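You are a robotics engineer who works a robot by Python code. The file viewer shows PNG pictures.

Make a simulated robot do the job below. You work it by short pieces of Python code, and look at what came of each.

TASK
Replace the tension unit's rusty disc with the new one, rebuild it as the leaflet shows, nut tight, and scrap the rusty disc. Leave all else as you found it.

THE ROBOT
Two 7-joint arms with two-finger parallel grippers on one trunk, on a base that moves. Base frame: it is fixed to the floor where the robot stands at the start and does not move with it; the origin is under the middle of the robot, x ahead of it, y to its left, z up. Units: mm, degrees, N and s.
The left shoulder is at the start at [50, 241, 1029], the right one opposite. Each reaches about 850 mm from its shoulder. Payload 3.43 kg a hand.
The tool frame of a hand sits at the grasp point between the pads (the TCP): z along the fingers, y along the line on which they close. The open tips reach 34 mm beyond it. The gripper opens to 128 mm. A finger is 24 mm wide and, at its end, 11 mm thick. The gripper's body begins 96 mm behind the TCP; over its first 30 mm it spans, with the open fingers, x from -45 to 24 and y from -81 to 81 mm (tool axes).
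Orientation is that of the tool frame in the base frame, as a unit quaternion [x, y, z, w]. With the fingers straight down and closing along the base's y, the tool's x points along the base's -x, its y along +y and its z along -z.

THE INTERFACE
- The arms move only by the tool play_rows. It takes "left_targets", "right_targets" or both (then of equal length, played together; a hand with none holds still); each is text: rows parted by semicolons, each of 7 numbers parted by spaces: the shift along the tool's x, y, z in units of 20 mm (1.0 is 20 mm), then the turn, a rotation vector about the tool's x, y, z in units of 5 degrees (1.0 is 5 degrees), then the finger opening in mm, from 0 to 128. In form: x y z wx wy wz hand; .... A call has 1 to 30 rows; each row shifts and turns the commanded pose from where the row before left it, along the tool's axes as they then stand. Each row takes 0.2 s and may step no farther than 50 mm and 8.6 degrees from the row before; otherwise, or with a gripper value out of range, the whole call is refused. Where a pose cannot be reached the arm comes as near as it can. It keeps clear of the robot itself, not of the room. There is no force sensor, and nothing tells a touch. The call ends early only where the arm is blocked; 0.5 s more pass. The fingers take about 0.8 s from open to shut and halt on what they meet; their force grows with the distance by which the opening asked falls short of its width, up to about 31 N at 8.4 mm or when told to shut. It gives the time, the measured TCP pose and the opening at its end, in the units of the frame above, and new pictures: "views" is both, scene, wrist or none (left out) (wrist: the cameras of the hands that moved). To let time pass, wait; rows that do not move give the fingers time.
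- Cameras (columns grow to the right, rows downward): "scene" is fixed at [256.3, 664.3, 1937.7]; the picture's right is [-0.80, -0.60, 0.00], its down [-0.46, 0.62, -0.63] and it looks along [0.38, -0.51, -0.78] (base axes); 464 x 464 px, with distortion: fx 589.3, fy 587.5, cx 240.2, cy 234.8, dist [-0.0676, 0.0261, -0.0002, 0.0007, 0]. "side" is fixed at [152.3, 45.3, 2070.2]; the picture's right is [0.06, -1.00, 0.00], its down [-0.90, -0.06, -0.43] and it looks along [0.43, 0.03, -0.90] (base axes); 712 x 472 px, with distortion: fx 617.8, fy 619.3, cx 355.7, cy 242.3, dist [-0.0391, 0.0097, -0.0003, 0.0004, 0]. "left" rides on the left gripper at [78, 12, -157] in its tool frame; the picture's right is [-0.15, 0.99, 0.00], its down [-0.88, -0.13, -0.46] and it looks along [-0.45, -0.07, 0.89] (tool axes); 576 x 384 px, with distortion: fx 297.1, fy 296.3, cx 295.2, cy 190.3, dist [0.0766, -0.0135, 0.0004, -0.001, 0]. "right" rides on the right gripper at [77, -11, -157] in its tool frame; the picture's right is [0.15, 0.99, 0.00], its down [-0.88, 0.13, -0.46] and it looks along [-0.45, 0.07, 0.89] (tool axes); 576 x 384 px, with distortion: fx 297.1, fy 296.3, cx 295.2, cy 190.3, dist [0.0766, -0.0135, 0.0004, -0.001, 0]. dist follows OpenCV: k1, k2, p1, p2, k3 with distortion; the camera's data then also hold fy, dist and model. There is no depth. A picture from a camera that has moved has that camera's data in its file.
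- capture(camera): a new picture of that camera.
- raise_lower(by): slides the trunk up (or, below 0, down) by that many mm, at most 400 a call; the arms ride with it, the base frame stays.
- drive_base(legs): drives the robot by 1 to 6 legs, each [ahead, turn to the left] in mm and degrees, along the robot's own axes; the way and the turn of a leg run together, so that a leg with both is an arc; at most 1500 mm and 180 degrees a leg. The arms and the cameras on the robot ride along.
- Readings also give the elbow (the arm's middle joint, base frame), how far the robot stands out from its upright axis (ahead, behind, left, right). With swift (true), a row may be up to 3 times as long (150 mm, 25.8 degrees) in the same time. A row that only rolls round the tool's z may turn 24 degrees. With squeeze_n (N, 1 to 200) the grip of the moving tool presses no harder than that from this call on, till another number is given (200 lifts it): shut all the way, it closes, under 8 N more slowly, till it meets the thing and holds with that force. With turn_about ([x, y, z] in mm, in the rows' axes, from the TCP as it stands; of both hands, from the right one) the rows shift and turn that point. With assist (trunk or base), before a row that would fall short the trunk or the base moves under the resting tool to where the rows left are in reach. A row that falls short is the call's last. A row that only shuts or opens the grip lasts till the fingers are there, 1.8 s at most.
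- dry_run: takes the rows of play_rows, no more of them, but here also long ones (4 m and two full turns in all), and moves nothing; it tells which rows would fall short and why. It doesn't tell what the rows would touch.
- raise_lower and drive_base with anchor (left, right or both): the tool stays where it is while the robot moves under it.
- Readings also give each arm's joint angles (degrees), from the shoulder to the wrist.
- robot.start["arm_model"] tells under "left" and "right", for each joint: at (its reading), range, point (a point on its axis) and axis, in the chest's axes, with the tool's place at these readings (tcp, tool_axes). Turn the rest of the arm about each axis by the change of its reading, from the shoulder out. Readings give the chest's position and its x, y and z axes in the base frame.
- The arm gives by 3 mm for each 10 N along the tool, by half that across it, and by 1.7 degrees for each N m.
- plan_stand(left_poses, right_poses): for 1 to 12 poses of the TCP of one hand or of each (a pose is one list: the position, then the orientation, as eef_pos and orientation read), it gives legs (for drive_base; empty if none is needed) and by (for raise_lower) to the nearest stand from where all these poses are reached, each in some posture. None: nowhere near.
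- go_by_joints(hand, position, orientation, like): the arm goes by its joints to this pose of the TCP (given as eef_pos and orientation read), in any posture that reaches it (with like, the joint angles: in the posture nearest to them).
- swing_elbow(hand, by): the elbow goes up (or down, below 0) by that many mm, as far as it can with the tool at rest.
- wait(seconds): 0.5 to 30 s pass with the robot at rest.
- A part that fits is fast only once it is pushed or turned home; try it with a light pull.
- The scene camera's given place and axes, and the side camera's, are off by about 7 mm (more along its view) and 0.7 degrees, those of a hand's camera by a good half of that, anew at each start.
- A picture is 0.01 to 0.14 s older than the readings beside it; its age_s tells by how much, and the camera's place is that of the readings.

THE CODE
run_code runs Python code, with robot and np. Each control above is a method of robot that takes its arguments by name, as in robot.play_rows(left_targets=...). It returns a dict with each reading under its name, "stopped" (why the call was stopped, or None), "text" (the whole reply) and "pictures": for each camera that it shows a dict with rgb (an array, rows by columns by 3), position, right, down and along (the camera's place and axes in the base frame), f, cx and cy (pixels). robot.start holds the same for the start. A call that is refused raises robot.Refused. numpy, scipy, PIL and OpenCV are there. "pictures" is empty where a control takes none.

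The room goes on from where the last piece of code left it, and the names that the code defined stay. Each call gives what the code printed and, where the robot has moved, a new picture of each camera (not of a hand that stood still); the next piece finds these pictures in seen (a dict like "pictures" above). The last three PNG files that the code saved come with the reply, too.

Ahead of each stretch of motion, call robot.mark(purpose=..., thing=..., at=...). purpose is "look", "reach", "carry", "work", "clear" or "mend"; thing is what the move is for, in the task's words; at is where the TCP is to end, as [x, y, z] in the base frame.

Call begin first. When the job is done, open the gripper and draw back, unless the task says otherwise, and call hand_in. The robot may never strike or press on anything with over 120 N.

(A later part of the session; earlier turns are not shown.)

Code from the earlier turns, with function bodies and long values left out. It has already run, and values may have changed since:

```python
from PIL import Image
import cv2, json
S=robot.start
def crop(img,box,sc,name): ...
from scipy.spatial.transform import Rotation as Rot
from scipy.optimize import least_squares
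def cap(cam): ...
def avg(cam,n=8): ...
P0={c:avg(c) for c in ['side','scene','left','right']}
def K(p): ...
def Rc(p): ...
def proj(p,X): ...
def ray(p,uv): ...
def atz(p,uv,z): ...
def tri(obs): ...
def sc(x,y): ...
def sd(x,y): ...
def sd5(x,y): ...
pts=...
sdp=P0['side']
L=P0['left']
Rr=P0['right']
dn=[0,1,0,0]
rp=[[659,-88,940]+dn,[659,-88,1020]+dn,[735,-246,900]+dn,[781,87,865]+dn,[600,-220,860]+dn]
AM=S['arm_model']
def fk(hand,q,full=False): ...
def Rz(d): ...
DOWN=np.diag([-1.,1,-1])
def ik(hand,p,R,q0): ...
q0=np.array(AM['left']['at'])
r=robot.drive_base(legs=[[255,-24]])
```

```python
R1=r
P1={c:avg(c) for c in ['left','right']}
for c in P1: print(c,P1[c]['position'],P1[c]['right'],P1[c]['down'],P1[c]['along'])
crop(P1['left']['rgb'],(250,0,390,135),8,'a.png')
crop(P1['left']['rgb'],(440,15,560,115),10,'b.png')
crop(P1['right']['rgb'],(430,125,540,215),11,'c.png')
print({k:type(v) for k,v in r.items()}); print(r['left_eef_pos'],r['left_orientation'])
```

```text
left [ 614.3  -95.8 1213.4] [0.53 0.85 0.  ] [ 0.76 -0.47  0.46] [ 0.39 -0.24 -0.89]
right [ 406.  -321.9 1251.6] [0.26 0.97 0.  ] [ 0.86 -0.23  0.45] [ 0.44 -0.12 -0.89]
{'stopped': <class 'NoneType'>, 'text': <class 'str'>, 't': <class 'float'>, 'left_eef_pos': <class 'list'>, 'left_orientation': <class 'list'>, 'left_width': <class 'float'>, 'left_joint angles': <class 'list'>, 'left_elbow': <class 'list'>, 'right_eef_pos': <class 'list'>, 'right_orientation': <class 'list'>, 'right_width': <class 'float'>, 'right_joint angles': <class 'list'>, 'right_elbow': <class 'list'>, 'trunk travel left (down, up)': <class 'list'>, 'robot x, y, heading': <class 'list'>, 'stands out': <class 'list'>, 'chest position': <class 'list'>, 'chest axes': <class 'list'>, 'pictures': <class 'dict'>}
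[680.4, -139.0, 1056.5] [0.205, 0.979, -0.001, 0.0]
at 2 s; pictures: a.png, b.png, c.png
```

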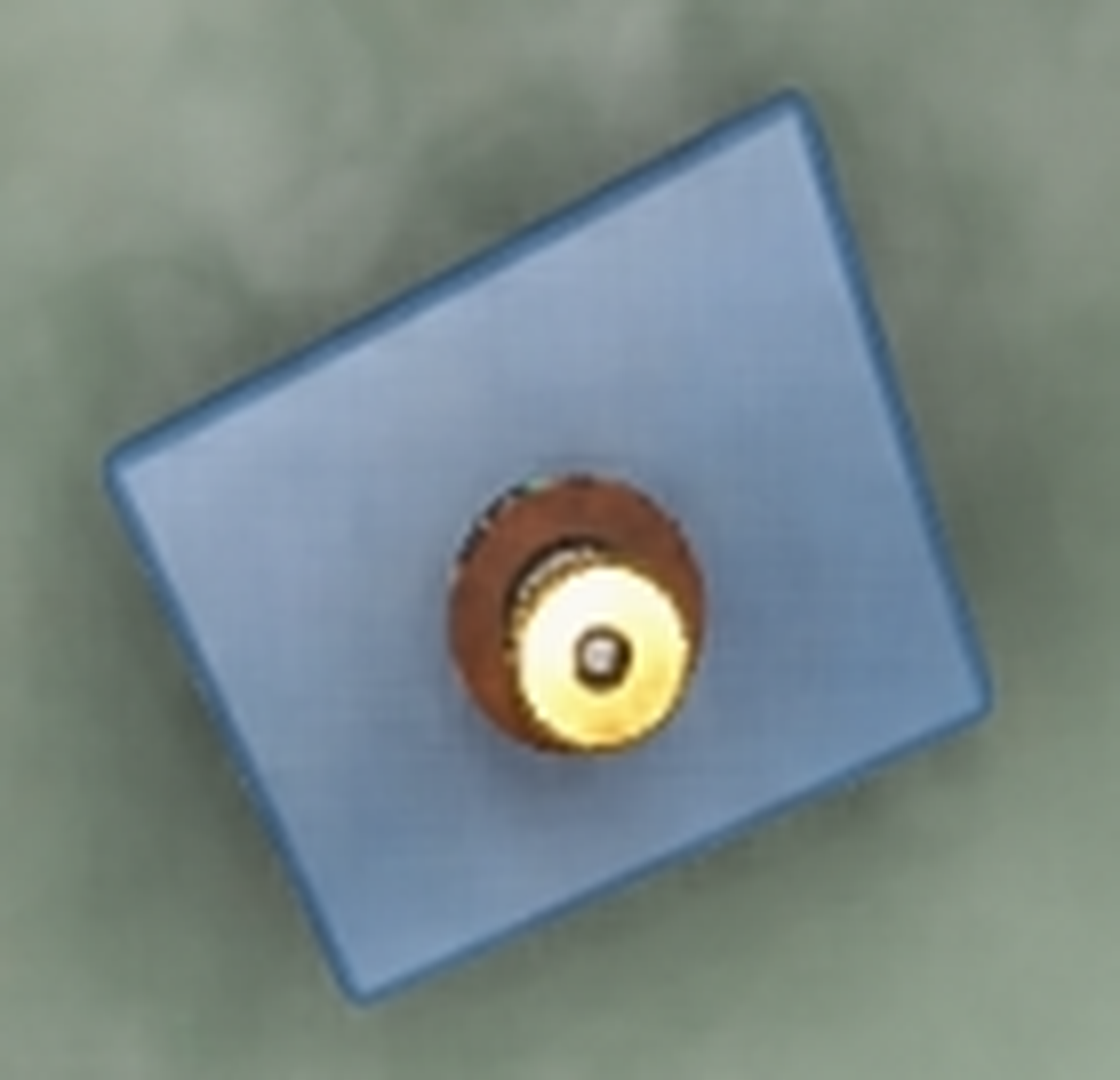

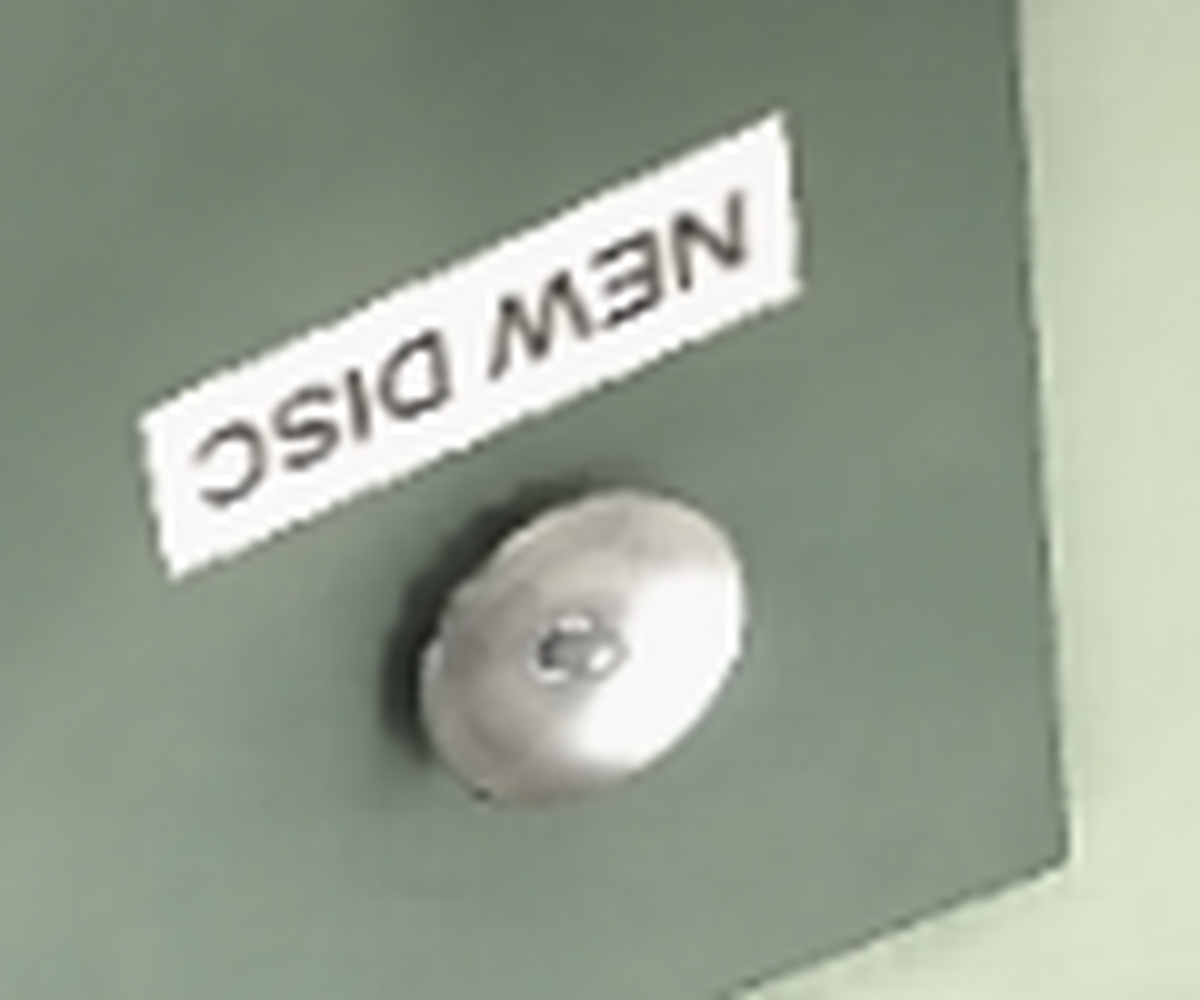

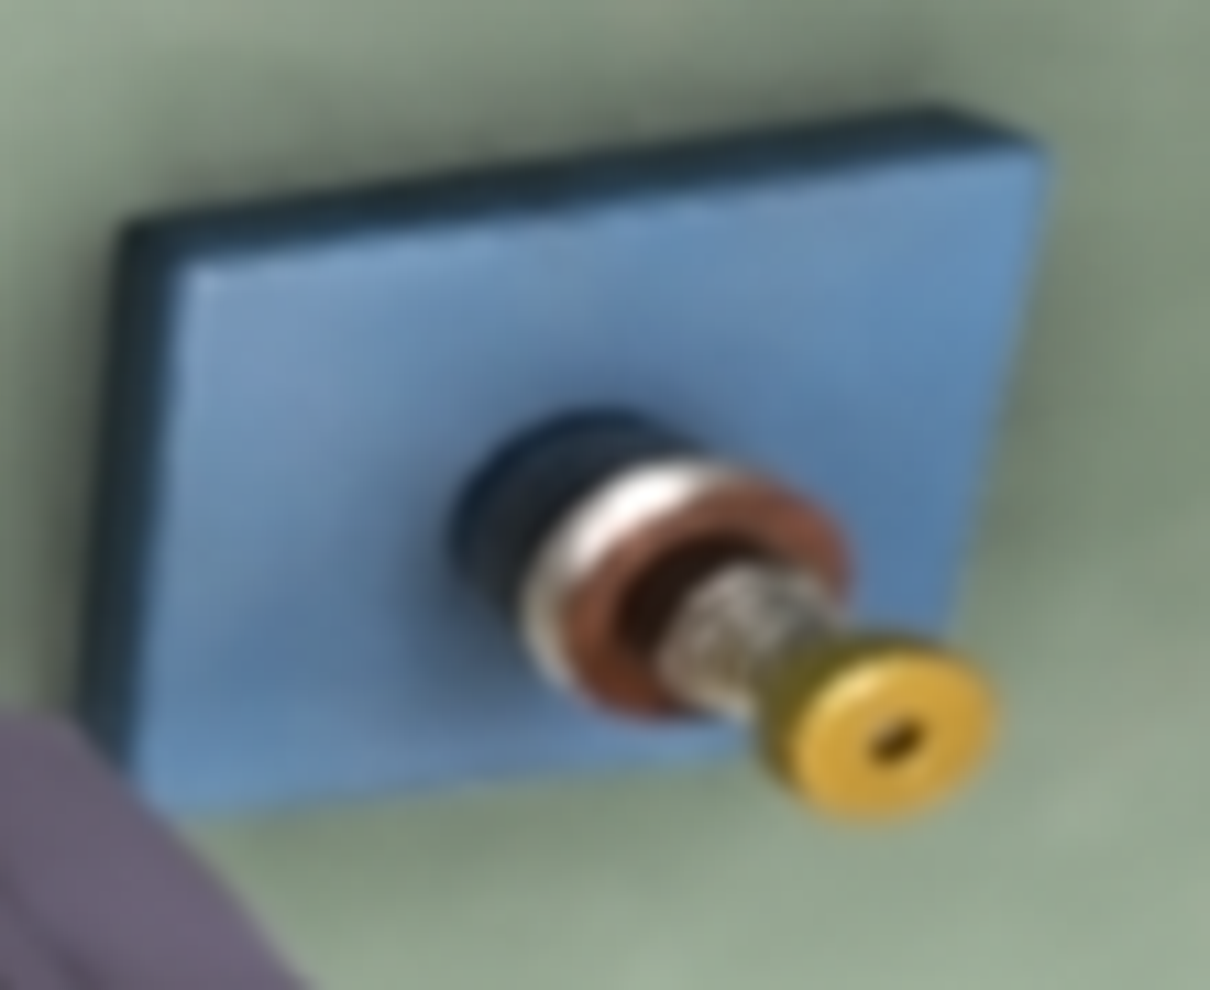

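```python
def cr(box,s):
    return lambda x,y:(box[0]+x/s-.5,box[1]+y/s-.5)
la=cr((250,0),8); lb=cr((440,15),10); rc=cr((430,125),11); l0=cr((150,210),9)
L1=P1['left'];Rr1=P1['right']
print('nut',tri([(L1,la(603,657)),(Rr1,rc(897,738))]), atz(L1,la(603,657),915))
print('rust',tri([(L1,la(577,615)),(Rr1,rc(705,598))]), atz(L1,la(577,615),877))
print('new',atz(L1,lb(583,648),839))
print('base nl',tri([(L1,la(795,105)),(Rr1,rc(1040,155))]),tri([(L1,la(795,105)),(P0['left'],l0(752,303))]))
print('base nr',tri([(L1,la(118,470)),(Rr1,rc(188,270))]))
for a,b in [((140,415),'lab3'),((783,110),'lab2'),((802,292),'lab1'),((172,582),'lab4')]:
    print(b,tri([(L1,lb(*a)),(P0['side'],pts[b][1]),(P0['scene'],pts[b][0])]),atz(L1,lb(*a),823))
# sizes
print('nut d',np.linalg.norm(atz(L1,la(513,657),915)-atz(L1,la(693,657),915)),'disc d',np.linalg.norm(atz(L1,la(447,615),877)-atz(L1,la(707,615),877)))
# finger tips in the camera
def toolcam(p,rd,hand='left'):
    Rt=Rot.from_quat(rd[hand+'_orientation']).as_matrix(); return Rt.T@(p['position']-np.array(rd[hand+'_eef_pos'])), Rt.T@Rc(p)
print(toolcam(L1,R1),toolcam(S['pictures']['left'],S))
im=L1['rgb'].copy()
big=cv2.resize(im,None,fx=4,fy=4,interpolation=cv2.INTER_CUBIC)
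Rt=Rot.from_quat(R1['left_orientation']).as_matrix();pt=np.array(R1['left_eef_pos'])
for sy in (-1,1):
    for yy in (64,75):
        for z in (34,0,-34):
            for xx in (-12,12):
                u=proj(L1,pt+Rt@np.array([xx,sy*yy,z]))[0]; cv2.circle(big,tuple(((u+.5)*4).astype(int)),3,(255,255,0) if yy==64 else (0,255,255),-1)
Image.fromarray(big[440:1240,300:2100]).save('a.png')
```

```text
nut (array([665.23, -90.77, 885.03]), [0.6458004797230706, 0.6458004797234551]) [661.03 -91.61 915.  ]
rust (array([664.36, -90.59, 846.13]), [0.7186194121919525, 0.718619412191889]) [660.65 -91.47 877.  ]
new [778.47  77.63 839.  ]
base nl (array([627.86, -31.82, 812.86]), [0.08132189450789236, 0.08132189450783862]) (array([626.89, -35.  , 830.52]), [0.5146836110957876, 0.5146836110957485])
base nr (array([ 614.34, -139.48,  813.99]), [0.5978401730379628, 0.5978401730379478])
lab3 (array([734.4 ,  54.38, 815.59]), [1.9471406588960347, 3.2162763897256896, 1.818834907135749]) [731.99  49.54 823.  ]
lab2 (array([744.09, 124.21, 813.7 ]), [2.273080836216134, 3.439231480333611, 2.0475465892216422]) [740.2  116.63 823.  ]
lab1 (array([764.56, 122.07, 813.44]), [2.267741488205694, 3.4108930474050854, 2.3557965639638914]) [759.94 114.45 823.  ]
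lab4 (array([754.59,  51.8 , 816.17]), [2.002722215109011, 3.097734983907583, 1.5293676655843598]) [751.84  47.16 823.  ]
nut d 21.178519586768406 disc d 34.208814389904965
(array([  77.81,   12.74, -156.96]), array([[-0.14, -0.88, -0.45],
       [ 0.99, -0.13, -0.06],
       [-0.  , -0.46,  0.89]])) (array([  76.78,   12.5 , -157.95]), array([[-0.14, -0.88, -0.45],
       [ 0.99, -0.13, -0.07],
       [ 0.  , -0.45,  0.89]]))
at 2 s; pictures: a.png
```

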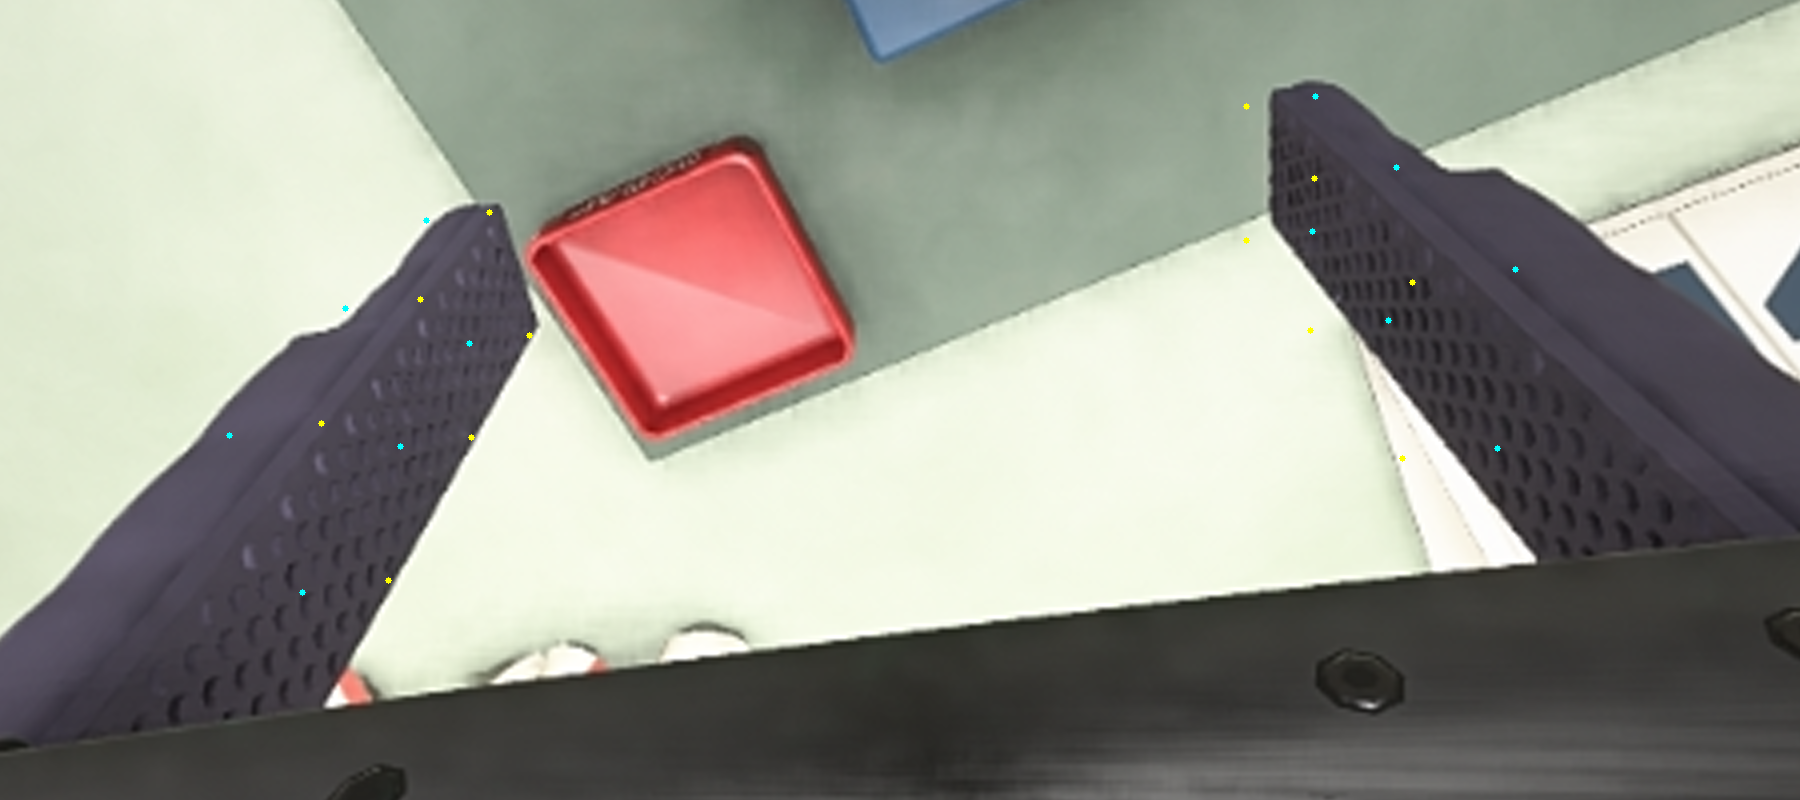

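```python
from PIL import ImageDraw
def tiles(items,name,half=10,s=12,cols=5):
    n=len(items);w=2*half*s;rows=(n+cols-1)//cols
    sheet=Image.new('RGB',(cols*(w+4),rows*(w+4)))
    for i,(lab,img,uv) in enumerate(items):
        M=np.array([[1/s,0,uv[0]-half+.5/s],[0,1/s,uv[1]-half+.5/s]])
        t=cv2.warpAffine(img,M,(w,w),flags=cv2.INTER_CUBIC|cv2.WARP_INVERSE_MAP)
        t=Image.fromarray(t);d=ImageDraw.Draw(t);c=w/2-.5
        d.line([c-7,c,c+7,c],fill=(255,0,255));d.line([c,c-7,c,c+7],fill=(255,0,255));d.text((3,3),lab,fill=(255,255,0))
        sheet.paste(t,((i%cols)*(w+4),(i//cols)*(w+4)))
    sheet.save(name)
scn=avg('scene',4); sid=avg('side',4)
V={'scene':P0['scene'],'side':P0['side'],'scene1':scn,'L0':P0['left'],'L1':L1,'R0':P0['right'],'R1':Rr1}
O={ # point:{view:uv}
'mat_nl':{'L0':(358,190.5),'scene':(259.5,354)},
'mat_nr':{'L0':(52,197),'L1':(119.5,49.5),'R0':(214.5,198),'R1':(336,110),'side':sd5(1019,798),'scene1':(385,233.5)},
'mat_fl':{'L1':lb(1070,858),'scene':(172,279.3),'side':sd5(77,49)},
'mat_fr':{'L1':(237.3,224.8),'R1':(347,255.5),'scene':sc(960,62),'side':sd5(1061,210)},
'nut':{'L1':la(603,657),'R1':rc(897,738),'scene':sc(935,485),'side':sd(965,523)},
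'b_nl':{'L1':la(795,105),'R1':rc(1040,155),'L0':l0(752,303),'scene':sc(908,825),'side':sd(686,768)},
'b_nr':{'L1':la(118,470),'R1':rc(188,270),'scene':sc(1140,615),'side':sd(1128,846)},
'b_fl':{'L1':la(980,700),'scene':sc(690,662),'side':sd(738,447)},
'b_fr':{'L1':la(362,993),'R1':rc(135,812),'side':sd(1165,518)},
'lab3':{'L1':lb(140,415),'scene':pts['lab3'][0],'side':pts['lab3'][1]},
'lab2':{'L1':lb(783,110),'scene':pts['lab2'][0],'side':pts['lab2'][1]},
'lab1':{'L1':lb(802,292),'scene':pts['lab1'][0],'side':pts['lab1'][1]},
'lab4':{'L1':lb(172,582),'scene':pts['lab4'][0],'side':pts['lab4'][1]},
'new':{'L1':lb(583,648),'scene':pts['new'][0],'side':pts['new'][1]},
}
items=[(k+' '+v,V[v]['rgb'],uv) for k in O for v,uv in O[k].items() if k.startswith('mat') or k.startswith('b_')]
tiles(items,'a.png',half=8,s=13,cols=7)
```

```text
at 2 s; pictures: a.png
```

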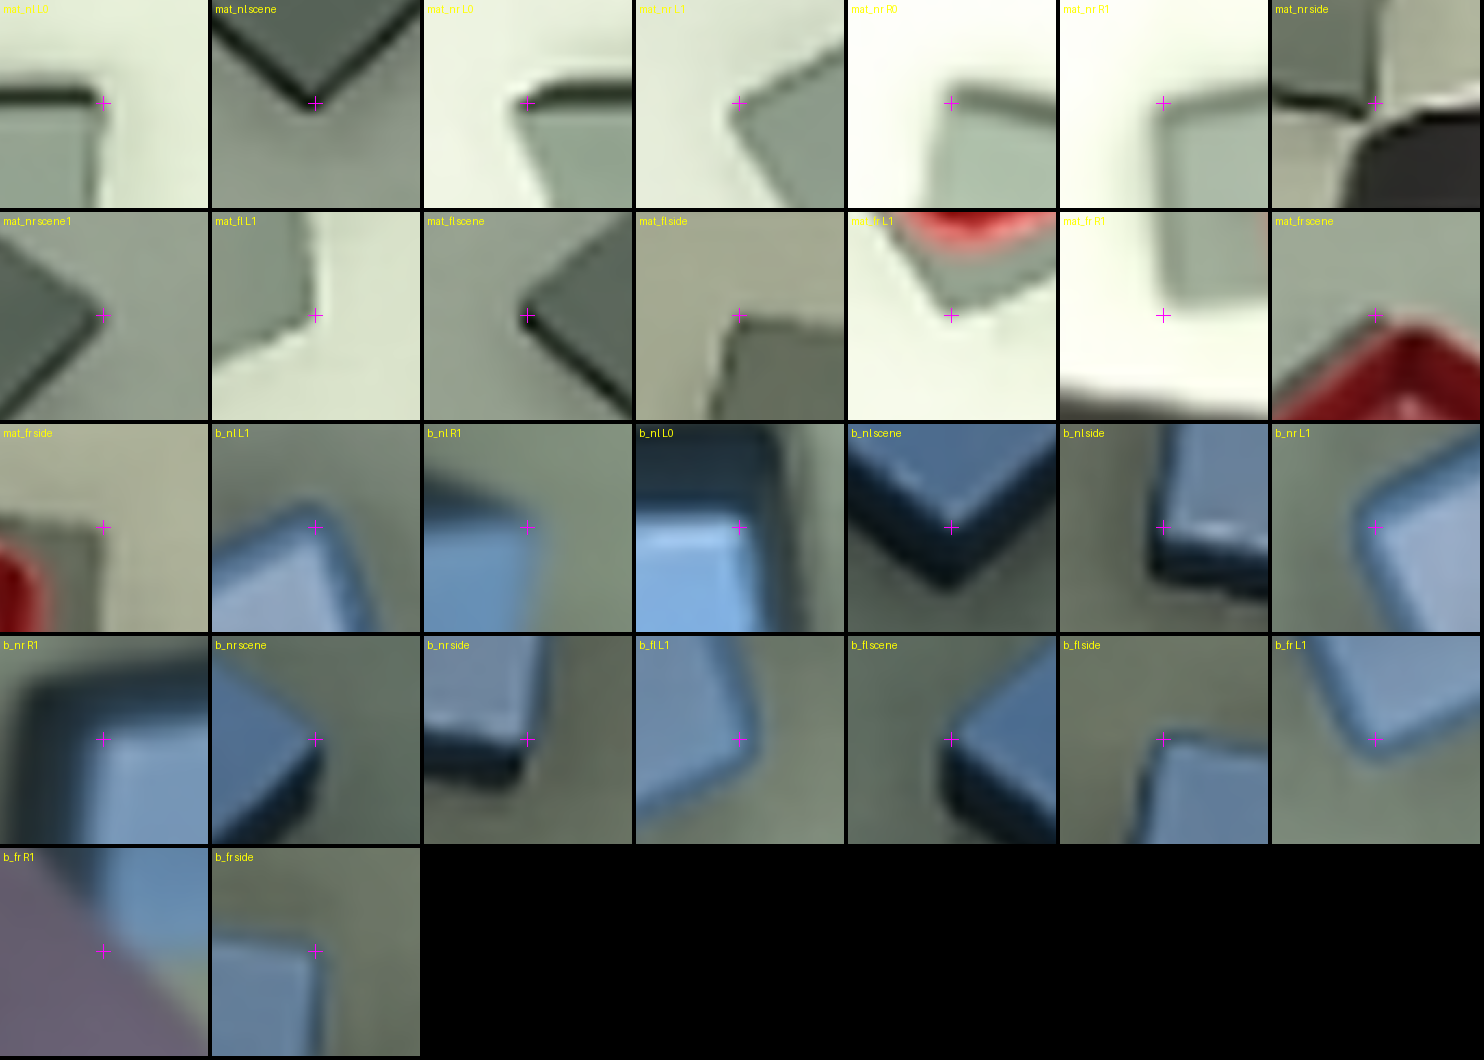

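```python
def adj(k,v,dx,dy): O[k][v]=(O[k][v][0]+dx/13,O[k][v][1]+dy/13)
adj('mat_nl','L0',3,2);adj('mat_nl','scene',-2,-5);adj('mat_nr','L0',-14,5);adj('mat_nr','L1',-10,7);adj('mat_nr','R0',-8,-2);adj('mat_nr','R1',-8,3);adj('mat_nr','side',-4,6);adj('mat_nr','scene1',2,-2)
adj('mat_fl','scene',-6,-3);adj('mat_fr','L1',-3,4);adj('mat_fr','R1',4,-3);adj('mat_fr','side',3,2)
del O['b_fr']['R1']
CAMOF={'scene':'scene','scene1':'scene','side':'side','L0':'left','L1':'left','R0':'right','R1':'right'}
CT0={'left':(np.array([77.6,12.4,-157.2]),None),'right':(np.array([77.4,-11.5,-157.]),None)}
def ortho(M):
    U,_,Vt=np.linalg.svd(M); return U@Vt
CT0['left']=(CT0['left'][0],ortho(toolcam(L1,R1)[1]+toolcam(S['pictures']['left'],S)[1]))
CT0['right']=(CT0['right'][0],ortho(toolcam(Rr1,R1,'right')[1]+toolcam(S['pictures']['right'],S,'right')[1]))
def pj(p,pos,R,X):
    c=(np.atleast_2d(X)-pos)@R; x=c[:,0]/c[:,2];y=c[:,1]/c[:,2];k1,k2,p1,p2,k3=p['dist'];r2=x*x+y*y;g=1+k1*r2+k2*r2*r2
    return np.c_[p['f']*(x*g+2*p1*x*y+p2*(r2+2*x*x))+p['cx'],p['fy']*(y*g+p1*(r2+2*y*y)+2*p2*x*y)+p['cy']]
def app(pos,R,e): return pos+R@e[:3], R@Rot.from_rotvec(np.radians(e[3:])).as_matrix()
TIP={'left':[((12,-64,34),((300+498)/4-.5,(440+205)/4-.5)),((-12,-64,34),((300+538)/4-.5,(440+325)/4-.5)),((12,64,34),((300+1272)/4-.5,(440+92)/4-.5)),((-12,64,34),((300+1272)/4-.5,(440+222)/4-.5))],
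     'right':[((12,-64,34),(203,133)),((-12,-64,34),(204.3,167)),((12,64,34),(388,159.5)),((-12,64,34),(380,188))]}
def BA(O,verbose=True,tipw=1.0):
    cams=['scene','side','left','right']; hv=[v for v in V if CAMOF[v] in('left','right')]; ks=list(O)
    X0=np.array([tri([(V[v],uv) for v,uv in O[k].items()])[0] for k in ks])
    def unpack(x):
        E={c:x[6*i:6*i+6] for i,c in enumerate(cams)}; N={v:x[24+6*i:30+6*i] for i,v in enumerate(hv)}; X=x[24+6*len(hv):].reshape(-1,3); return E,N,X
    def pose(v,E,N):
        pos,R=app(np.array(V[v]['position']),Rc(V[v]),E[CAMOF[v]])
        return app(pos,R,N[v]) if v in N else (pos,R)
    def f(x):
        E,N,X=unpack(x); res=[]; PS={v:pose(v,E,N) for v in V}
        for k,Xk in zip(ks,X):
            for v,uv in O[k].items(): res+=list((pj(V[v],*PS[v],Xk)[0]-uv)/(.8 if k.startswith('b_') else .4))
        for c in cams:
            s=(np.array([5,5,10,.5,.5,.5]) if c in('scene','side') else np.array([3,3,4,.35,.35,.35])); res+=list(E[c]/s)
        for v in hv: res+=list(N[v]/np.array([.6,.6,.6,.1,.1,.1]))
        for h,vv in(('left','L0'),('right','R0')):
            pos,R=app(*CT0[h],E[h])
            for Xt,uv in TIP[h]: res+=list((pj(V[vv],pos,R,np.array(Xt,float))[0]-uv)/tipw)
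        zm=[Xk[2] for k,Xk in zip(ks,X) if k.startswith('mat') or k.startswith('lab')]; res+=list((np.array(zm)-np.mean(zm))/.3)
        return np.array(res)
    r=least_squares(f,np.r_[np.zeros(24+6*len(hv)),X0.ravel()])
    E,N,X=unpack(r.x); C=np.linalg.inv(r.jac.T@r.jac); sE,sN,sX=unpack(np.sqrt(np.diag(C)))
    if verbose:
        print('rms',np.sqrt(np.mean(r.fun**2)),'max',np.abs(r.fun).max())
        for c in cams: print(c,E[c],sE[c])
        for v in hv: print(v,N[v])
        for k,a,b in zip(ks,X,sX): print(k,a,b)
    return E,N,dict(zip(ks,X))
E,N,X=BA(O)
```

```text
rms 0.4346054496519298 max 1.3619600926934083
scene [-0.85  0.88  1.75 -0.15 -0.02 -0.02] [4.   4.06 4.54 0.17 0.17 0.17]
side [1.47 1.2  1.16 0.01 0.18 0.23] [4.07 4.2  3.83 0.18 0.18 0.16]
left [-2.08  1.76  4.03  0.09  0.    0.26] [0.63 0.79 0.91 0.2  0.14 0.14]
right [-0.12  0.69 -4.66 -0.41 -0.09  0.42] [0.86 0.86 0.95 0.2  0.19 0.15]
L0 [ 0.29 -0.23 -0.04  0.05  0.07  0.05]
L1 [-0.37 -0.   -0.   -0.01 -0.07 -0.04]
R0 [-0.19 -0.01 -0.05  0.   -0.05  0.  ]
R1 [ 0.29  0.32  0.11 -0.06  0.05  0.02]
mat_nl [576.71 167.81 803.28] [1.41 1.15 1.7 ]
mat_nr [ 518.49 -287.95  803.3 ] [1.04 0.97 1.67]
mat_fl [853.8  132.39 803.21] [1.94 1.55 1.68]
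mat_fr [ 795.92 -323.92  803.31] [1.68 1.33 1.7 ]
nut [664.64 -95.08 897.55] [1.02 0.79 1.62]
b_nl [628.9  -37.43 826.02] [1.24 0.97 2.02]
b_nr [ 615.75 -141.92  825.42] [1.22 1.01 2.37]
b_fl [712.86 -48.29 824.95] [1.7  1.16 3.41]
b_fr [ 698.5  -151.54  830.53] [2.98 1.83 9.94]
lab3 [738.71  51.8  803.39] [1.48 1.19 1.69]
lab2 [747.84 122.05 803.34] [1.57 1.4  1.69]
lab1 [768.45 119.73 803.31] [1.63 1.41 1.69]
lab4 [759.37  49.16 803.41] [1.54 1.2  1.69]
new [788.1   81.36 819.76] [1.66 1.32 1.93]
at 2 s; pictures: none, as the robot has not moved
```

```python
def Q(rd,h='left'): return Rot.from_quat(rd[h+'_orientation']).as_matrix()
def yawR(y): return Rz(y)@DOWN
def yaw_of(R): return np.degrees(np.arctan2(-R[0,1],R[1,1]))
CMD={'p':np.array(R1['left_eef_pos']),'R':ortho(Q(R1)+Rc(L1)@CT0['left'][1].T),'g':128.}
CMD['yaw']=yaw_of(CMD['R']); print(CMD)
def rows_from(poses,c=None):
    c=c or CMD; p,R=c['p'],c['R']; out=[]
    for (pn,Rn,g) in poses:
        d=R.T@(np.array(pn)-p)/20; w=np.degrees(Rot.from_matrix(R.T@Rn).as_rotvec())/5
        out.append(' '.join('%.5f'%v for v in np.r_[d,w])+' %.1f'%g); p,R=np.array(pn,float),Rn
    return '; '.join(out)
def ease(n):
    t=np.arange(1,n+1)/n; return 0.35*t+0.65*(t*t*(3-2*t))
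def seg(p1,yaw1,g1,n,start=None):
    p0,y0,g0=start or (CMD['p'],CMD['yaw'],CMD['g'])
    return [(p0+(np.array(p1,float)-p0)*s,y0+(yaw1-y0)*s,g0+(g1-g0)*s) for s in ease(n)]
LOG=[]
def play(path,dry=False,**kw):
    txt=rows_from([(p,yawR(y),g) for p,y,g in path])
    if dry:
        r=robot.dry_run(left_targets=txt); print(r['text']); return r
    r=robot.play_rows(left_targets=txt,**kw)
    p,y,g=path[-1]; CMD.update(p=np.array(p,float),R=yawR(y),yaw=y,g=g)
    Rm=Q(r); e=np.degrees(Rot.from_matrix(Rm@CMD['R'].T).as_rotvec())
    print('t',r['t'],'stopped',r['stopped'],'cmd',CMD['p'],'yaw %.1f'%y,'meas-cmd',np.array(r['left_eef_pos'])-CMD['p'],'rot',e,'w',r['left_width'],'q',r['left_joint angles'],'chest',r['chest position'][2])
    LOG.append((dict(CMD),r)); return r
pa=seg([664.6,-95.1,957],-72,46,9)
play(pa,dry=True)
pb=pa+[(np.array([664.6,-95.1,922.]),-72,46)]+[(np.array([664.6,-95.1,922+.1*i]),-72+20*i,46) for i in range(1,17)]
play(pb,dry=True)
```

```text
{'p': array([ 680.4, -139. , 1056.5]), 'R': array([[-0.92,  0.4 ,  0.  ],
       [ 0.4 ,  0.92, -0.  ],
       [-0.  , -0.  , -1.  ]]), 'g': 128.0, 'yaw': np.float64(-23.645402423815707)}
every row is in reach
every row is in reach
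at 2 s; pictures: scene, side
```

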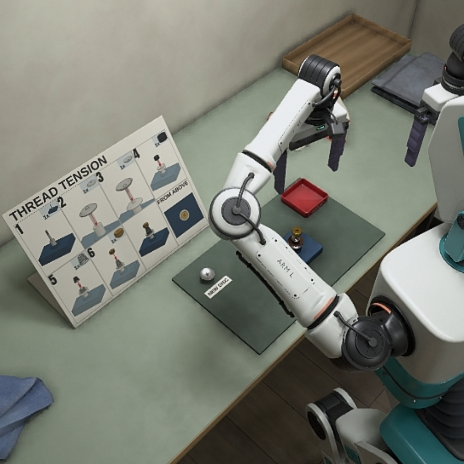

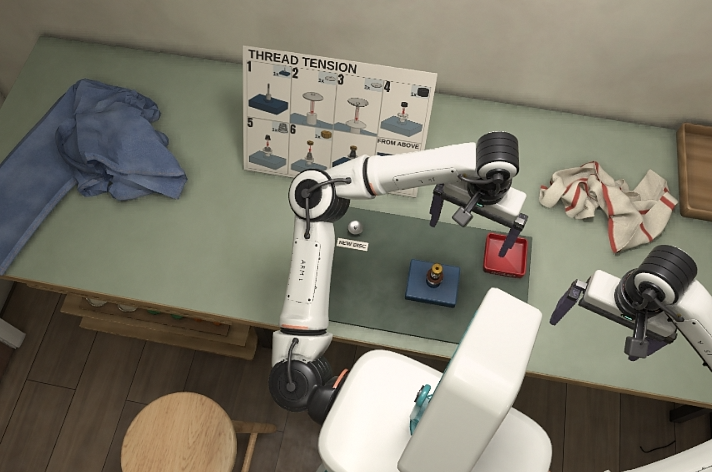

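```python
robot.mark(purpose="reach",thing="nut",at=[664.6,-95.1,922])
R2=play(seg([664.6,-95.1,952],-72,46,9))
L2=avg('left')
print(toolcam(L2,R2))
crop(L2['rgb'],(200,40,400,220),6,'a.png')
```

```text
t 4.3 stopped None cmd [664.6 -95.1 952. ] yaw -72.0 meas-cmd [-0.6  0.4 -2.3] rot [ 0.12 -0.23  0.14] w 46.7 q [113.5, 35.2, -88.8, 105.9, -67.5, 98.6, -155.6] chest 1029.1
(array([  77.68,   12.22, -158.09]), array([[-0.15, -0.88, -0.45],
       [ 0.99, -0.13, -0.07],
       [ 0.  , -0.46,  0.89]]))
at 4 s; pictures: scene, left, side, a.png
```

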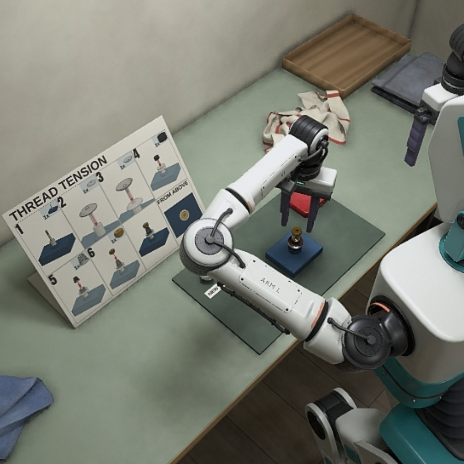

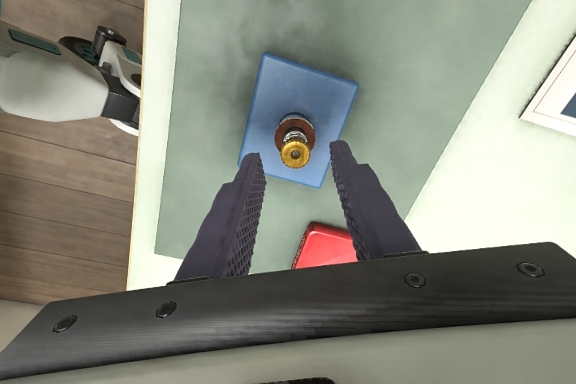

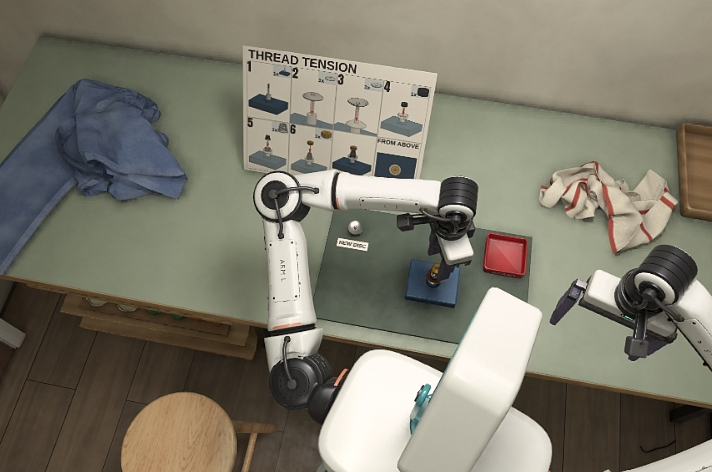

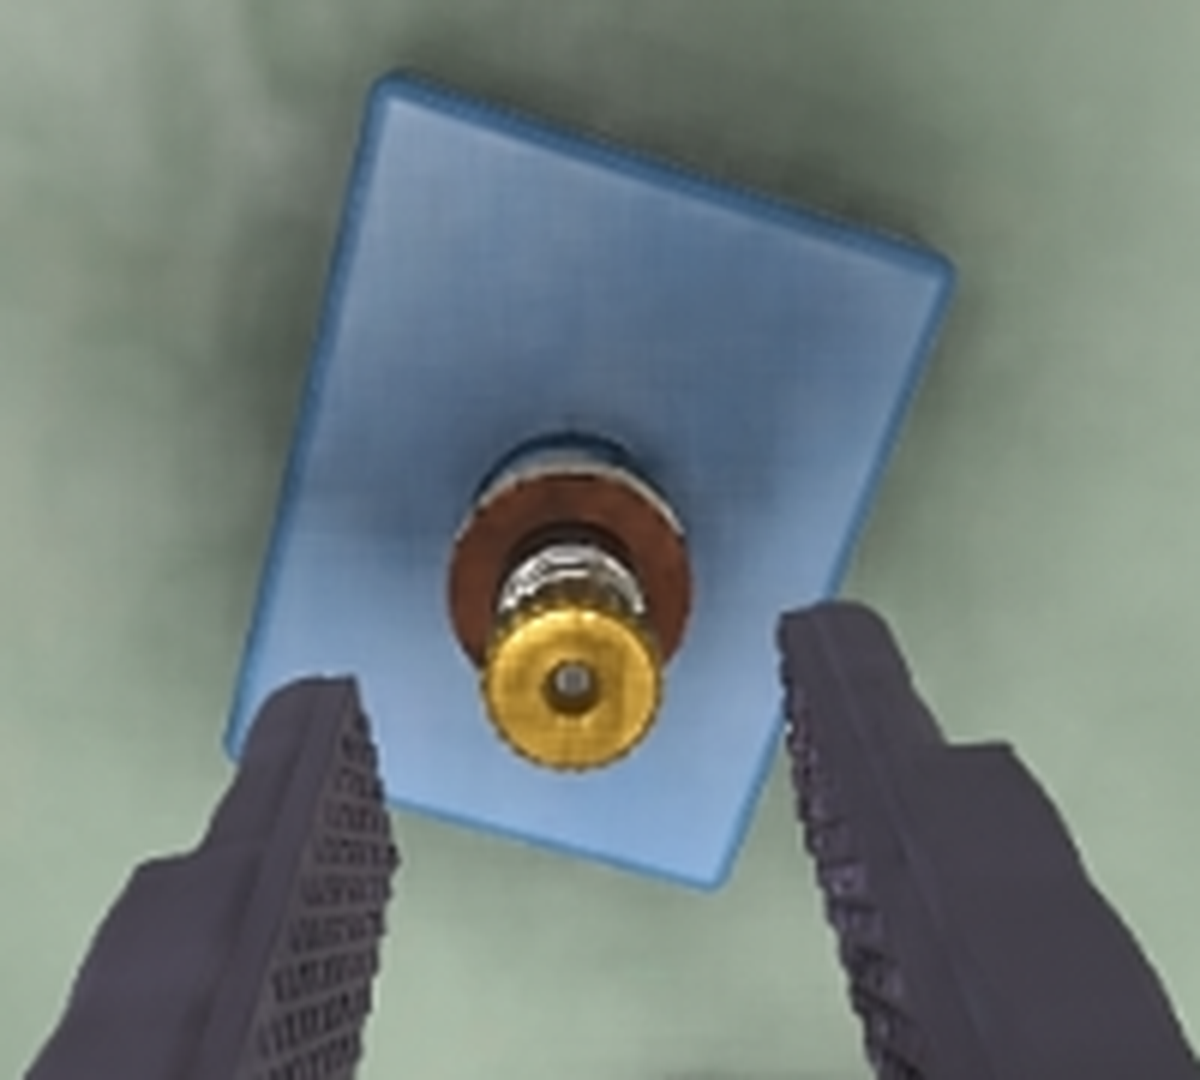

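```python
from scipy.ndimage import map_coordinates, gaussian_filter1d
l2=cr((200,40),6)
V['L2']=L2;CAMOF['L2']='left'
O['nut']['L2']=l2(573,686);O['b_nl']['L2']=l2(387,94);O['b_fl']['L2']=l2(940,272);O['b_fr']['L2']=l2(713,878);O['mat_nr']['L2']=(154.5,253.5)
E,N,X=BA(O)
def campose(p,e=None):
    return app(np.array(p['position']),Rc(p),E['left'] if e is None else e)
def edgepts(p,pos,R,P3,ch,pol,half=2.5,minG=2.0,closed=False):
    """P3: ordered 3D pts; returns found subpixel edge points; pol=+1: channel rises toward the left-normal"""
    uv=pj(p,pos,R,P3); t=np.gradient(uv,axis=0); t/=np.linalg.norm(t,axis=1)[:,None]; n=np.c_[-t[:,1],t[:,0]]
    s=np.arange(-half-1,half+1.001,.1); out=[];idx=[]
    for i,(u,nn,tt) in enumerate(zip(uv,n,t)):
        if not(4<u[0]<571 and 4<u[1]<379): continue
        pr=0
        for o in(-.7,0,.7):
            q=u+np.outer(s,nn)+o*tt; pr=pr+map_coordinates(ch,[q[:,1],q[:,0]],order=3,prefilter=False)/3
        g=gaussian_filter1d(pr,2,order=1)*10*pol if pol else np.abs(gaussian_filter1d(pr,2,order=1)*10)
        j=10+np.argmax(g[10:-10])
        if j in(10,len(s)-11) or g[j]<minG: continue
        d=(g[j-1]-g[j+1])/(2*(g[j-1]-2*g[j]+g[j+1])+1e-9)
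        out.append(u+(s[j]+.1*d)*nn); idx.append(i)
    return np.array(out).reshape(-1,2),np.array(idx,int)
from scipy.ndimage import spline_filter
def chan(p,w): return spline_filter(p['f32']@np.array(w,float),order=3)
def circ(c,r,z,a0=0,a1=360,n=72):
    a=np.radians(np.linspace(a0,a1,n)); return np.c_[c[0]+r*np.cos(a),c[1]+r*np.sin(a),np.full(n,z)]
def fingermask(p):
    f=p['f32']; m=((f[...,2]-f[...,1]>2)&(f[...,2]-f[...,0]<16)&(f[...,0]-f[...,1]>-1)&(f.mean(2)<135)&(f.mean(2)>25)&(f[...,0]-f[...,2]<4)).astype(np.uint8)
    m=cv2.morphologyEx(m,cv2.MORPH_OPEN,np.ones((4,4),np.uint8)); m=cv2.dilate(m,np.ones((9,9),np.uint8))
    yy,xx=np.mgrid[:384,:576]; m[yy>292-xx*0.105]=1
    return m
def show(p,box,s,name,ptsets=(),curves=()):
    im=Image.fromarray(p['rgb']).crop(box); im=im.resize((int(im.width*s),int(im.height*s)),Image.BICUBIC); d=ImageDraw.Draw(im)
    for uv,col in ptsets:
        for u in np.atleast_2d(uv):
            x,y=(u[0]+.5-box[0])*s,(u[1]+.5-box[1])*s; d.ellipse([x-1.5,y-1.5,x+1.5,y+1.5],fill=col)
    for uv,col in curves: d.line([((u[0]+.5-box[0])*s,(u[1]+.5-box[1])*s) for u in uv],fill=col,width=1)
    im.save(name)
U=dict(x=X['nut'][0],y=X['nut'][1],zn=X['nut'][2],zb=825.,a=42.,b=52.,psi=-7.3,rn=11.3,rd=18.,zr=858.,ox=0.,oy=0.)
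def base_edges(U,n=40):
    Rm=Rz(U['psi']);c=np.array([U['x']+U['ox'],U['y']+U['oy'],U['zb']]);a,b=U['a'],U['b']
    cs=[c+Rm@np.array(v) for v in[(a,b,0),(-a,b,0),(-a,-b,0),(a,-b,0)]]
    return [np.linspace(cs[i]*.94+cs[(i+1)%4]*.06,cs[i]*.06+cs[(i+1)%4]*.94,n) for i in range(4)]
pos,Rm=app(*campose(L2),N['L2'])
show(L2,(220,40,380,200),7,'a.png',curves=[(pj(L2,pos,Rm,e),'red') for e in base_edges(U)]+[(pj(L2,pos,Rm,circ((U['x'],U['y']),U['rn'],U['zn'])),'cyan'),(pj(L2,pos,Rm,circ((U['x'],U['y']),U['rd'],U['zr'])),'cyan')])
Image.fromarray(fingermask(L2)*255).save('b.png')
```

```text
rms 0.45889196529166565 max 1.4795838691552206
scene [-0.7   1.1   3.85 -0.15  0.03 -0.06] [3.97 4.04 4.25 0.17 0.17 0.16]
side [ 1.61  1.31  2.58 -0.04  0.19  0.2 ] [4.05 4.19 3.61 0.18 0.18 0.16]
left [-1.74  1.88  3.67  0.14 -0.07  0.26] [0.61 0.67 0.89 0.16 0.13 0.14]
right [-0.13  0.97 -4.81 -0.33 -0.09  0.37] [0.84 0.84 0.94 0.19 0.18 0.15]
L0 [ 0.23 -0.31  0.04  0.07  0.07  0.05]
L1 [-0.68 -0.38  0.1   0.03 -0.07 -0.1 ]
R0 [-0.21 -0.04 -0.06  0.01 -0.06  0.  ]
R1 [ 0.29  0.24  0.05 -0.05  0.06  0.01]
L2 [ 0.57  0.1  -0.37 -0.01  0.01  0.05]
mat_nl [575.68 167.37 803.91] [1.19 1.01 1.5 ]
mat_nr [ 517.61 -287.9   803.91] [0.82 0.86 1.46]
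mat_fl [851.92 131.85 803.81] [1.5  1.3  1.49]
mat_fr [ 794.41 -323.47  803.92] [1.27 1.13 1.5 ]
nut [663.37 -95.07 898.01] [0.67 0.62 1.33]
b_nl [627.58 -37.82 826.92] [0.84 0.74 1.79]
b_nr [ 614.61 -141.9   825.95] [0.98 0.91 2.23]
b_fl [711.02 -48.39 825.9 ] [1.2  0.84 3.17]
b_fr [ 697.99 -151.84  826.48] [1.23 1.42 3.82]
lab3 [737.19  51.51 804.  ] [1.11 0.98 1.49]
lab2 [746.28 121.59 803.95] [1.2  1.16 1.49]
lab1 [766.83 119.27 803.92] [1.25 1.17 1.49]
lab4 [757.81  48.87 804.02] [1.16 1.   1.49]
new [786.48  80.99 820.3 ] [1.29 1.11 1.79]
at 4 s; pictures: a.png, b.png
```

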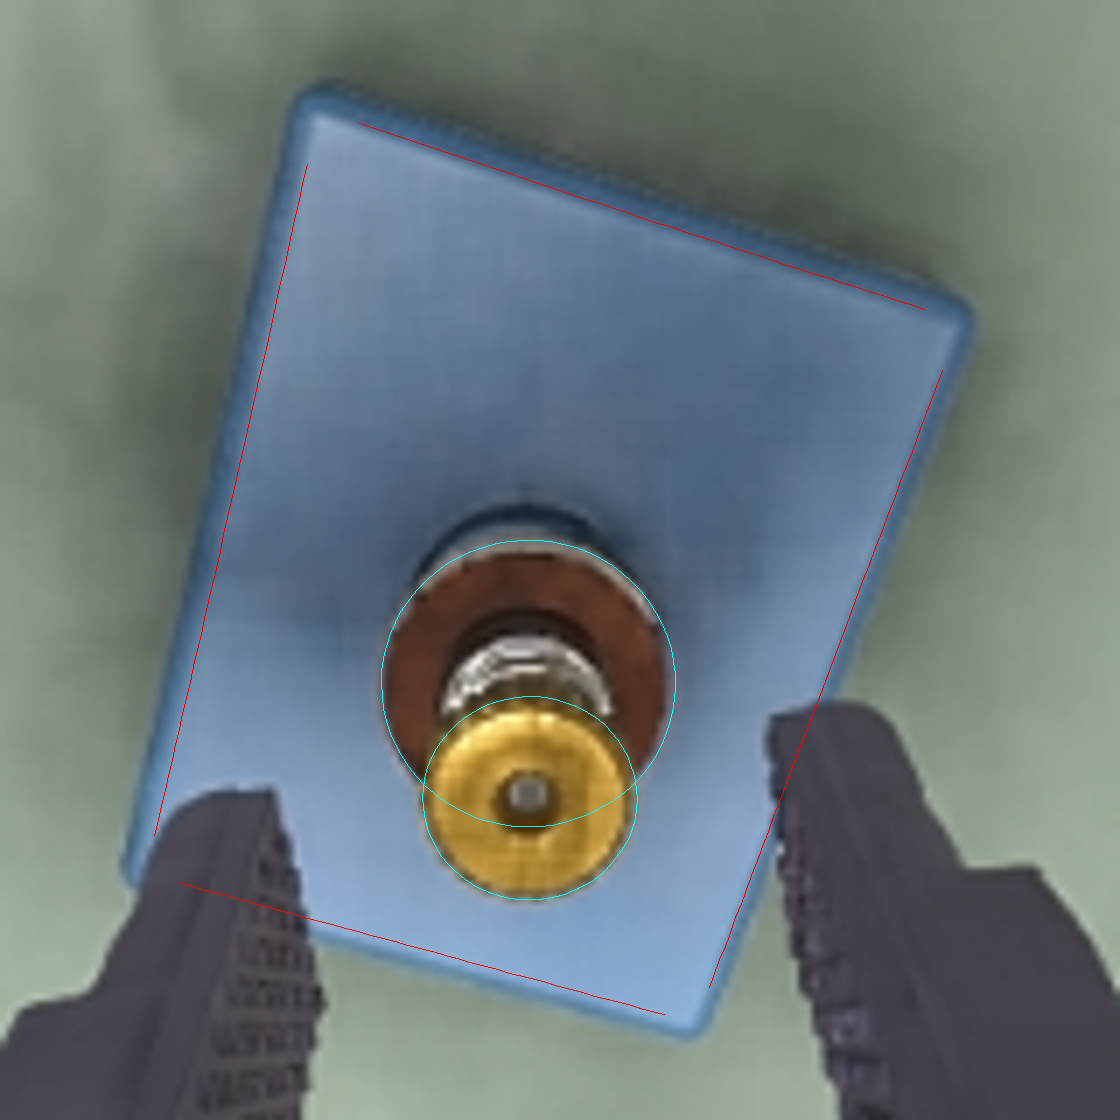

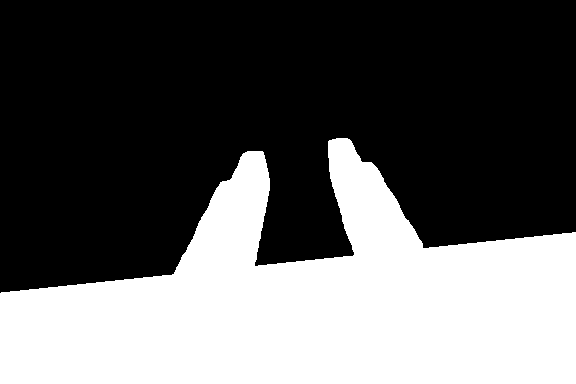

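```python
cp,cR=app(*CT0['left'],E['left']); print('cam in tool',cp)
Xt=cp+cR@(Rm.T@(X['nut']-pos)); print('nut in tool',Xt)
tp=pos-Rm@cR.T@cp; print('tool by vision',tp,'cmd',CMD['p'],'read',R2['left_eef_pos'], np.degrees(Rot.from_matrix(Rm@cR.T@CMD['R'].T).as_rotvec()))
pr,Rr_=app(*app(np.array(Rr1['position']),Rc(Rr1),E['right']),N['R1'])
c=(U['x'],U['y'])
prof=[(11.3,897,'cyan'),(11.3,889,'cyan'),(17.5,861,'yellow'),(17.5,852,'white'),(10,869,'magenta'),(10,859,'magenta'),(15.5,826,'green')]
show(Rr1,(462,152,528,208),18,'a.png',curves=[(pj(Rr1,pr,Rr_,circ(c,r_,z_)),col) for r_,z_,col in prof])
show(L2,(265,102,325,175),15,'b.png',curves=[(pj(L2,pos,Rm,circ(c,r_,z_)),col) for r_,z_,col in prof])
show(L2,(265,102,325,175),15,'c.png')
```

```text
cam in tool [  74.55   10.2  -154.79]
nut in tool [ 0.09 -0.69 53.12]
tool by vision [663.92 -94.92 951.13] cmd [664.6 -95.1 952. ] read [664.0, -94.7, 949.7] [-0.02 -0.14  0.  ]
at 4 s; pictures: a.png, b.png, c.png
```

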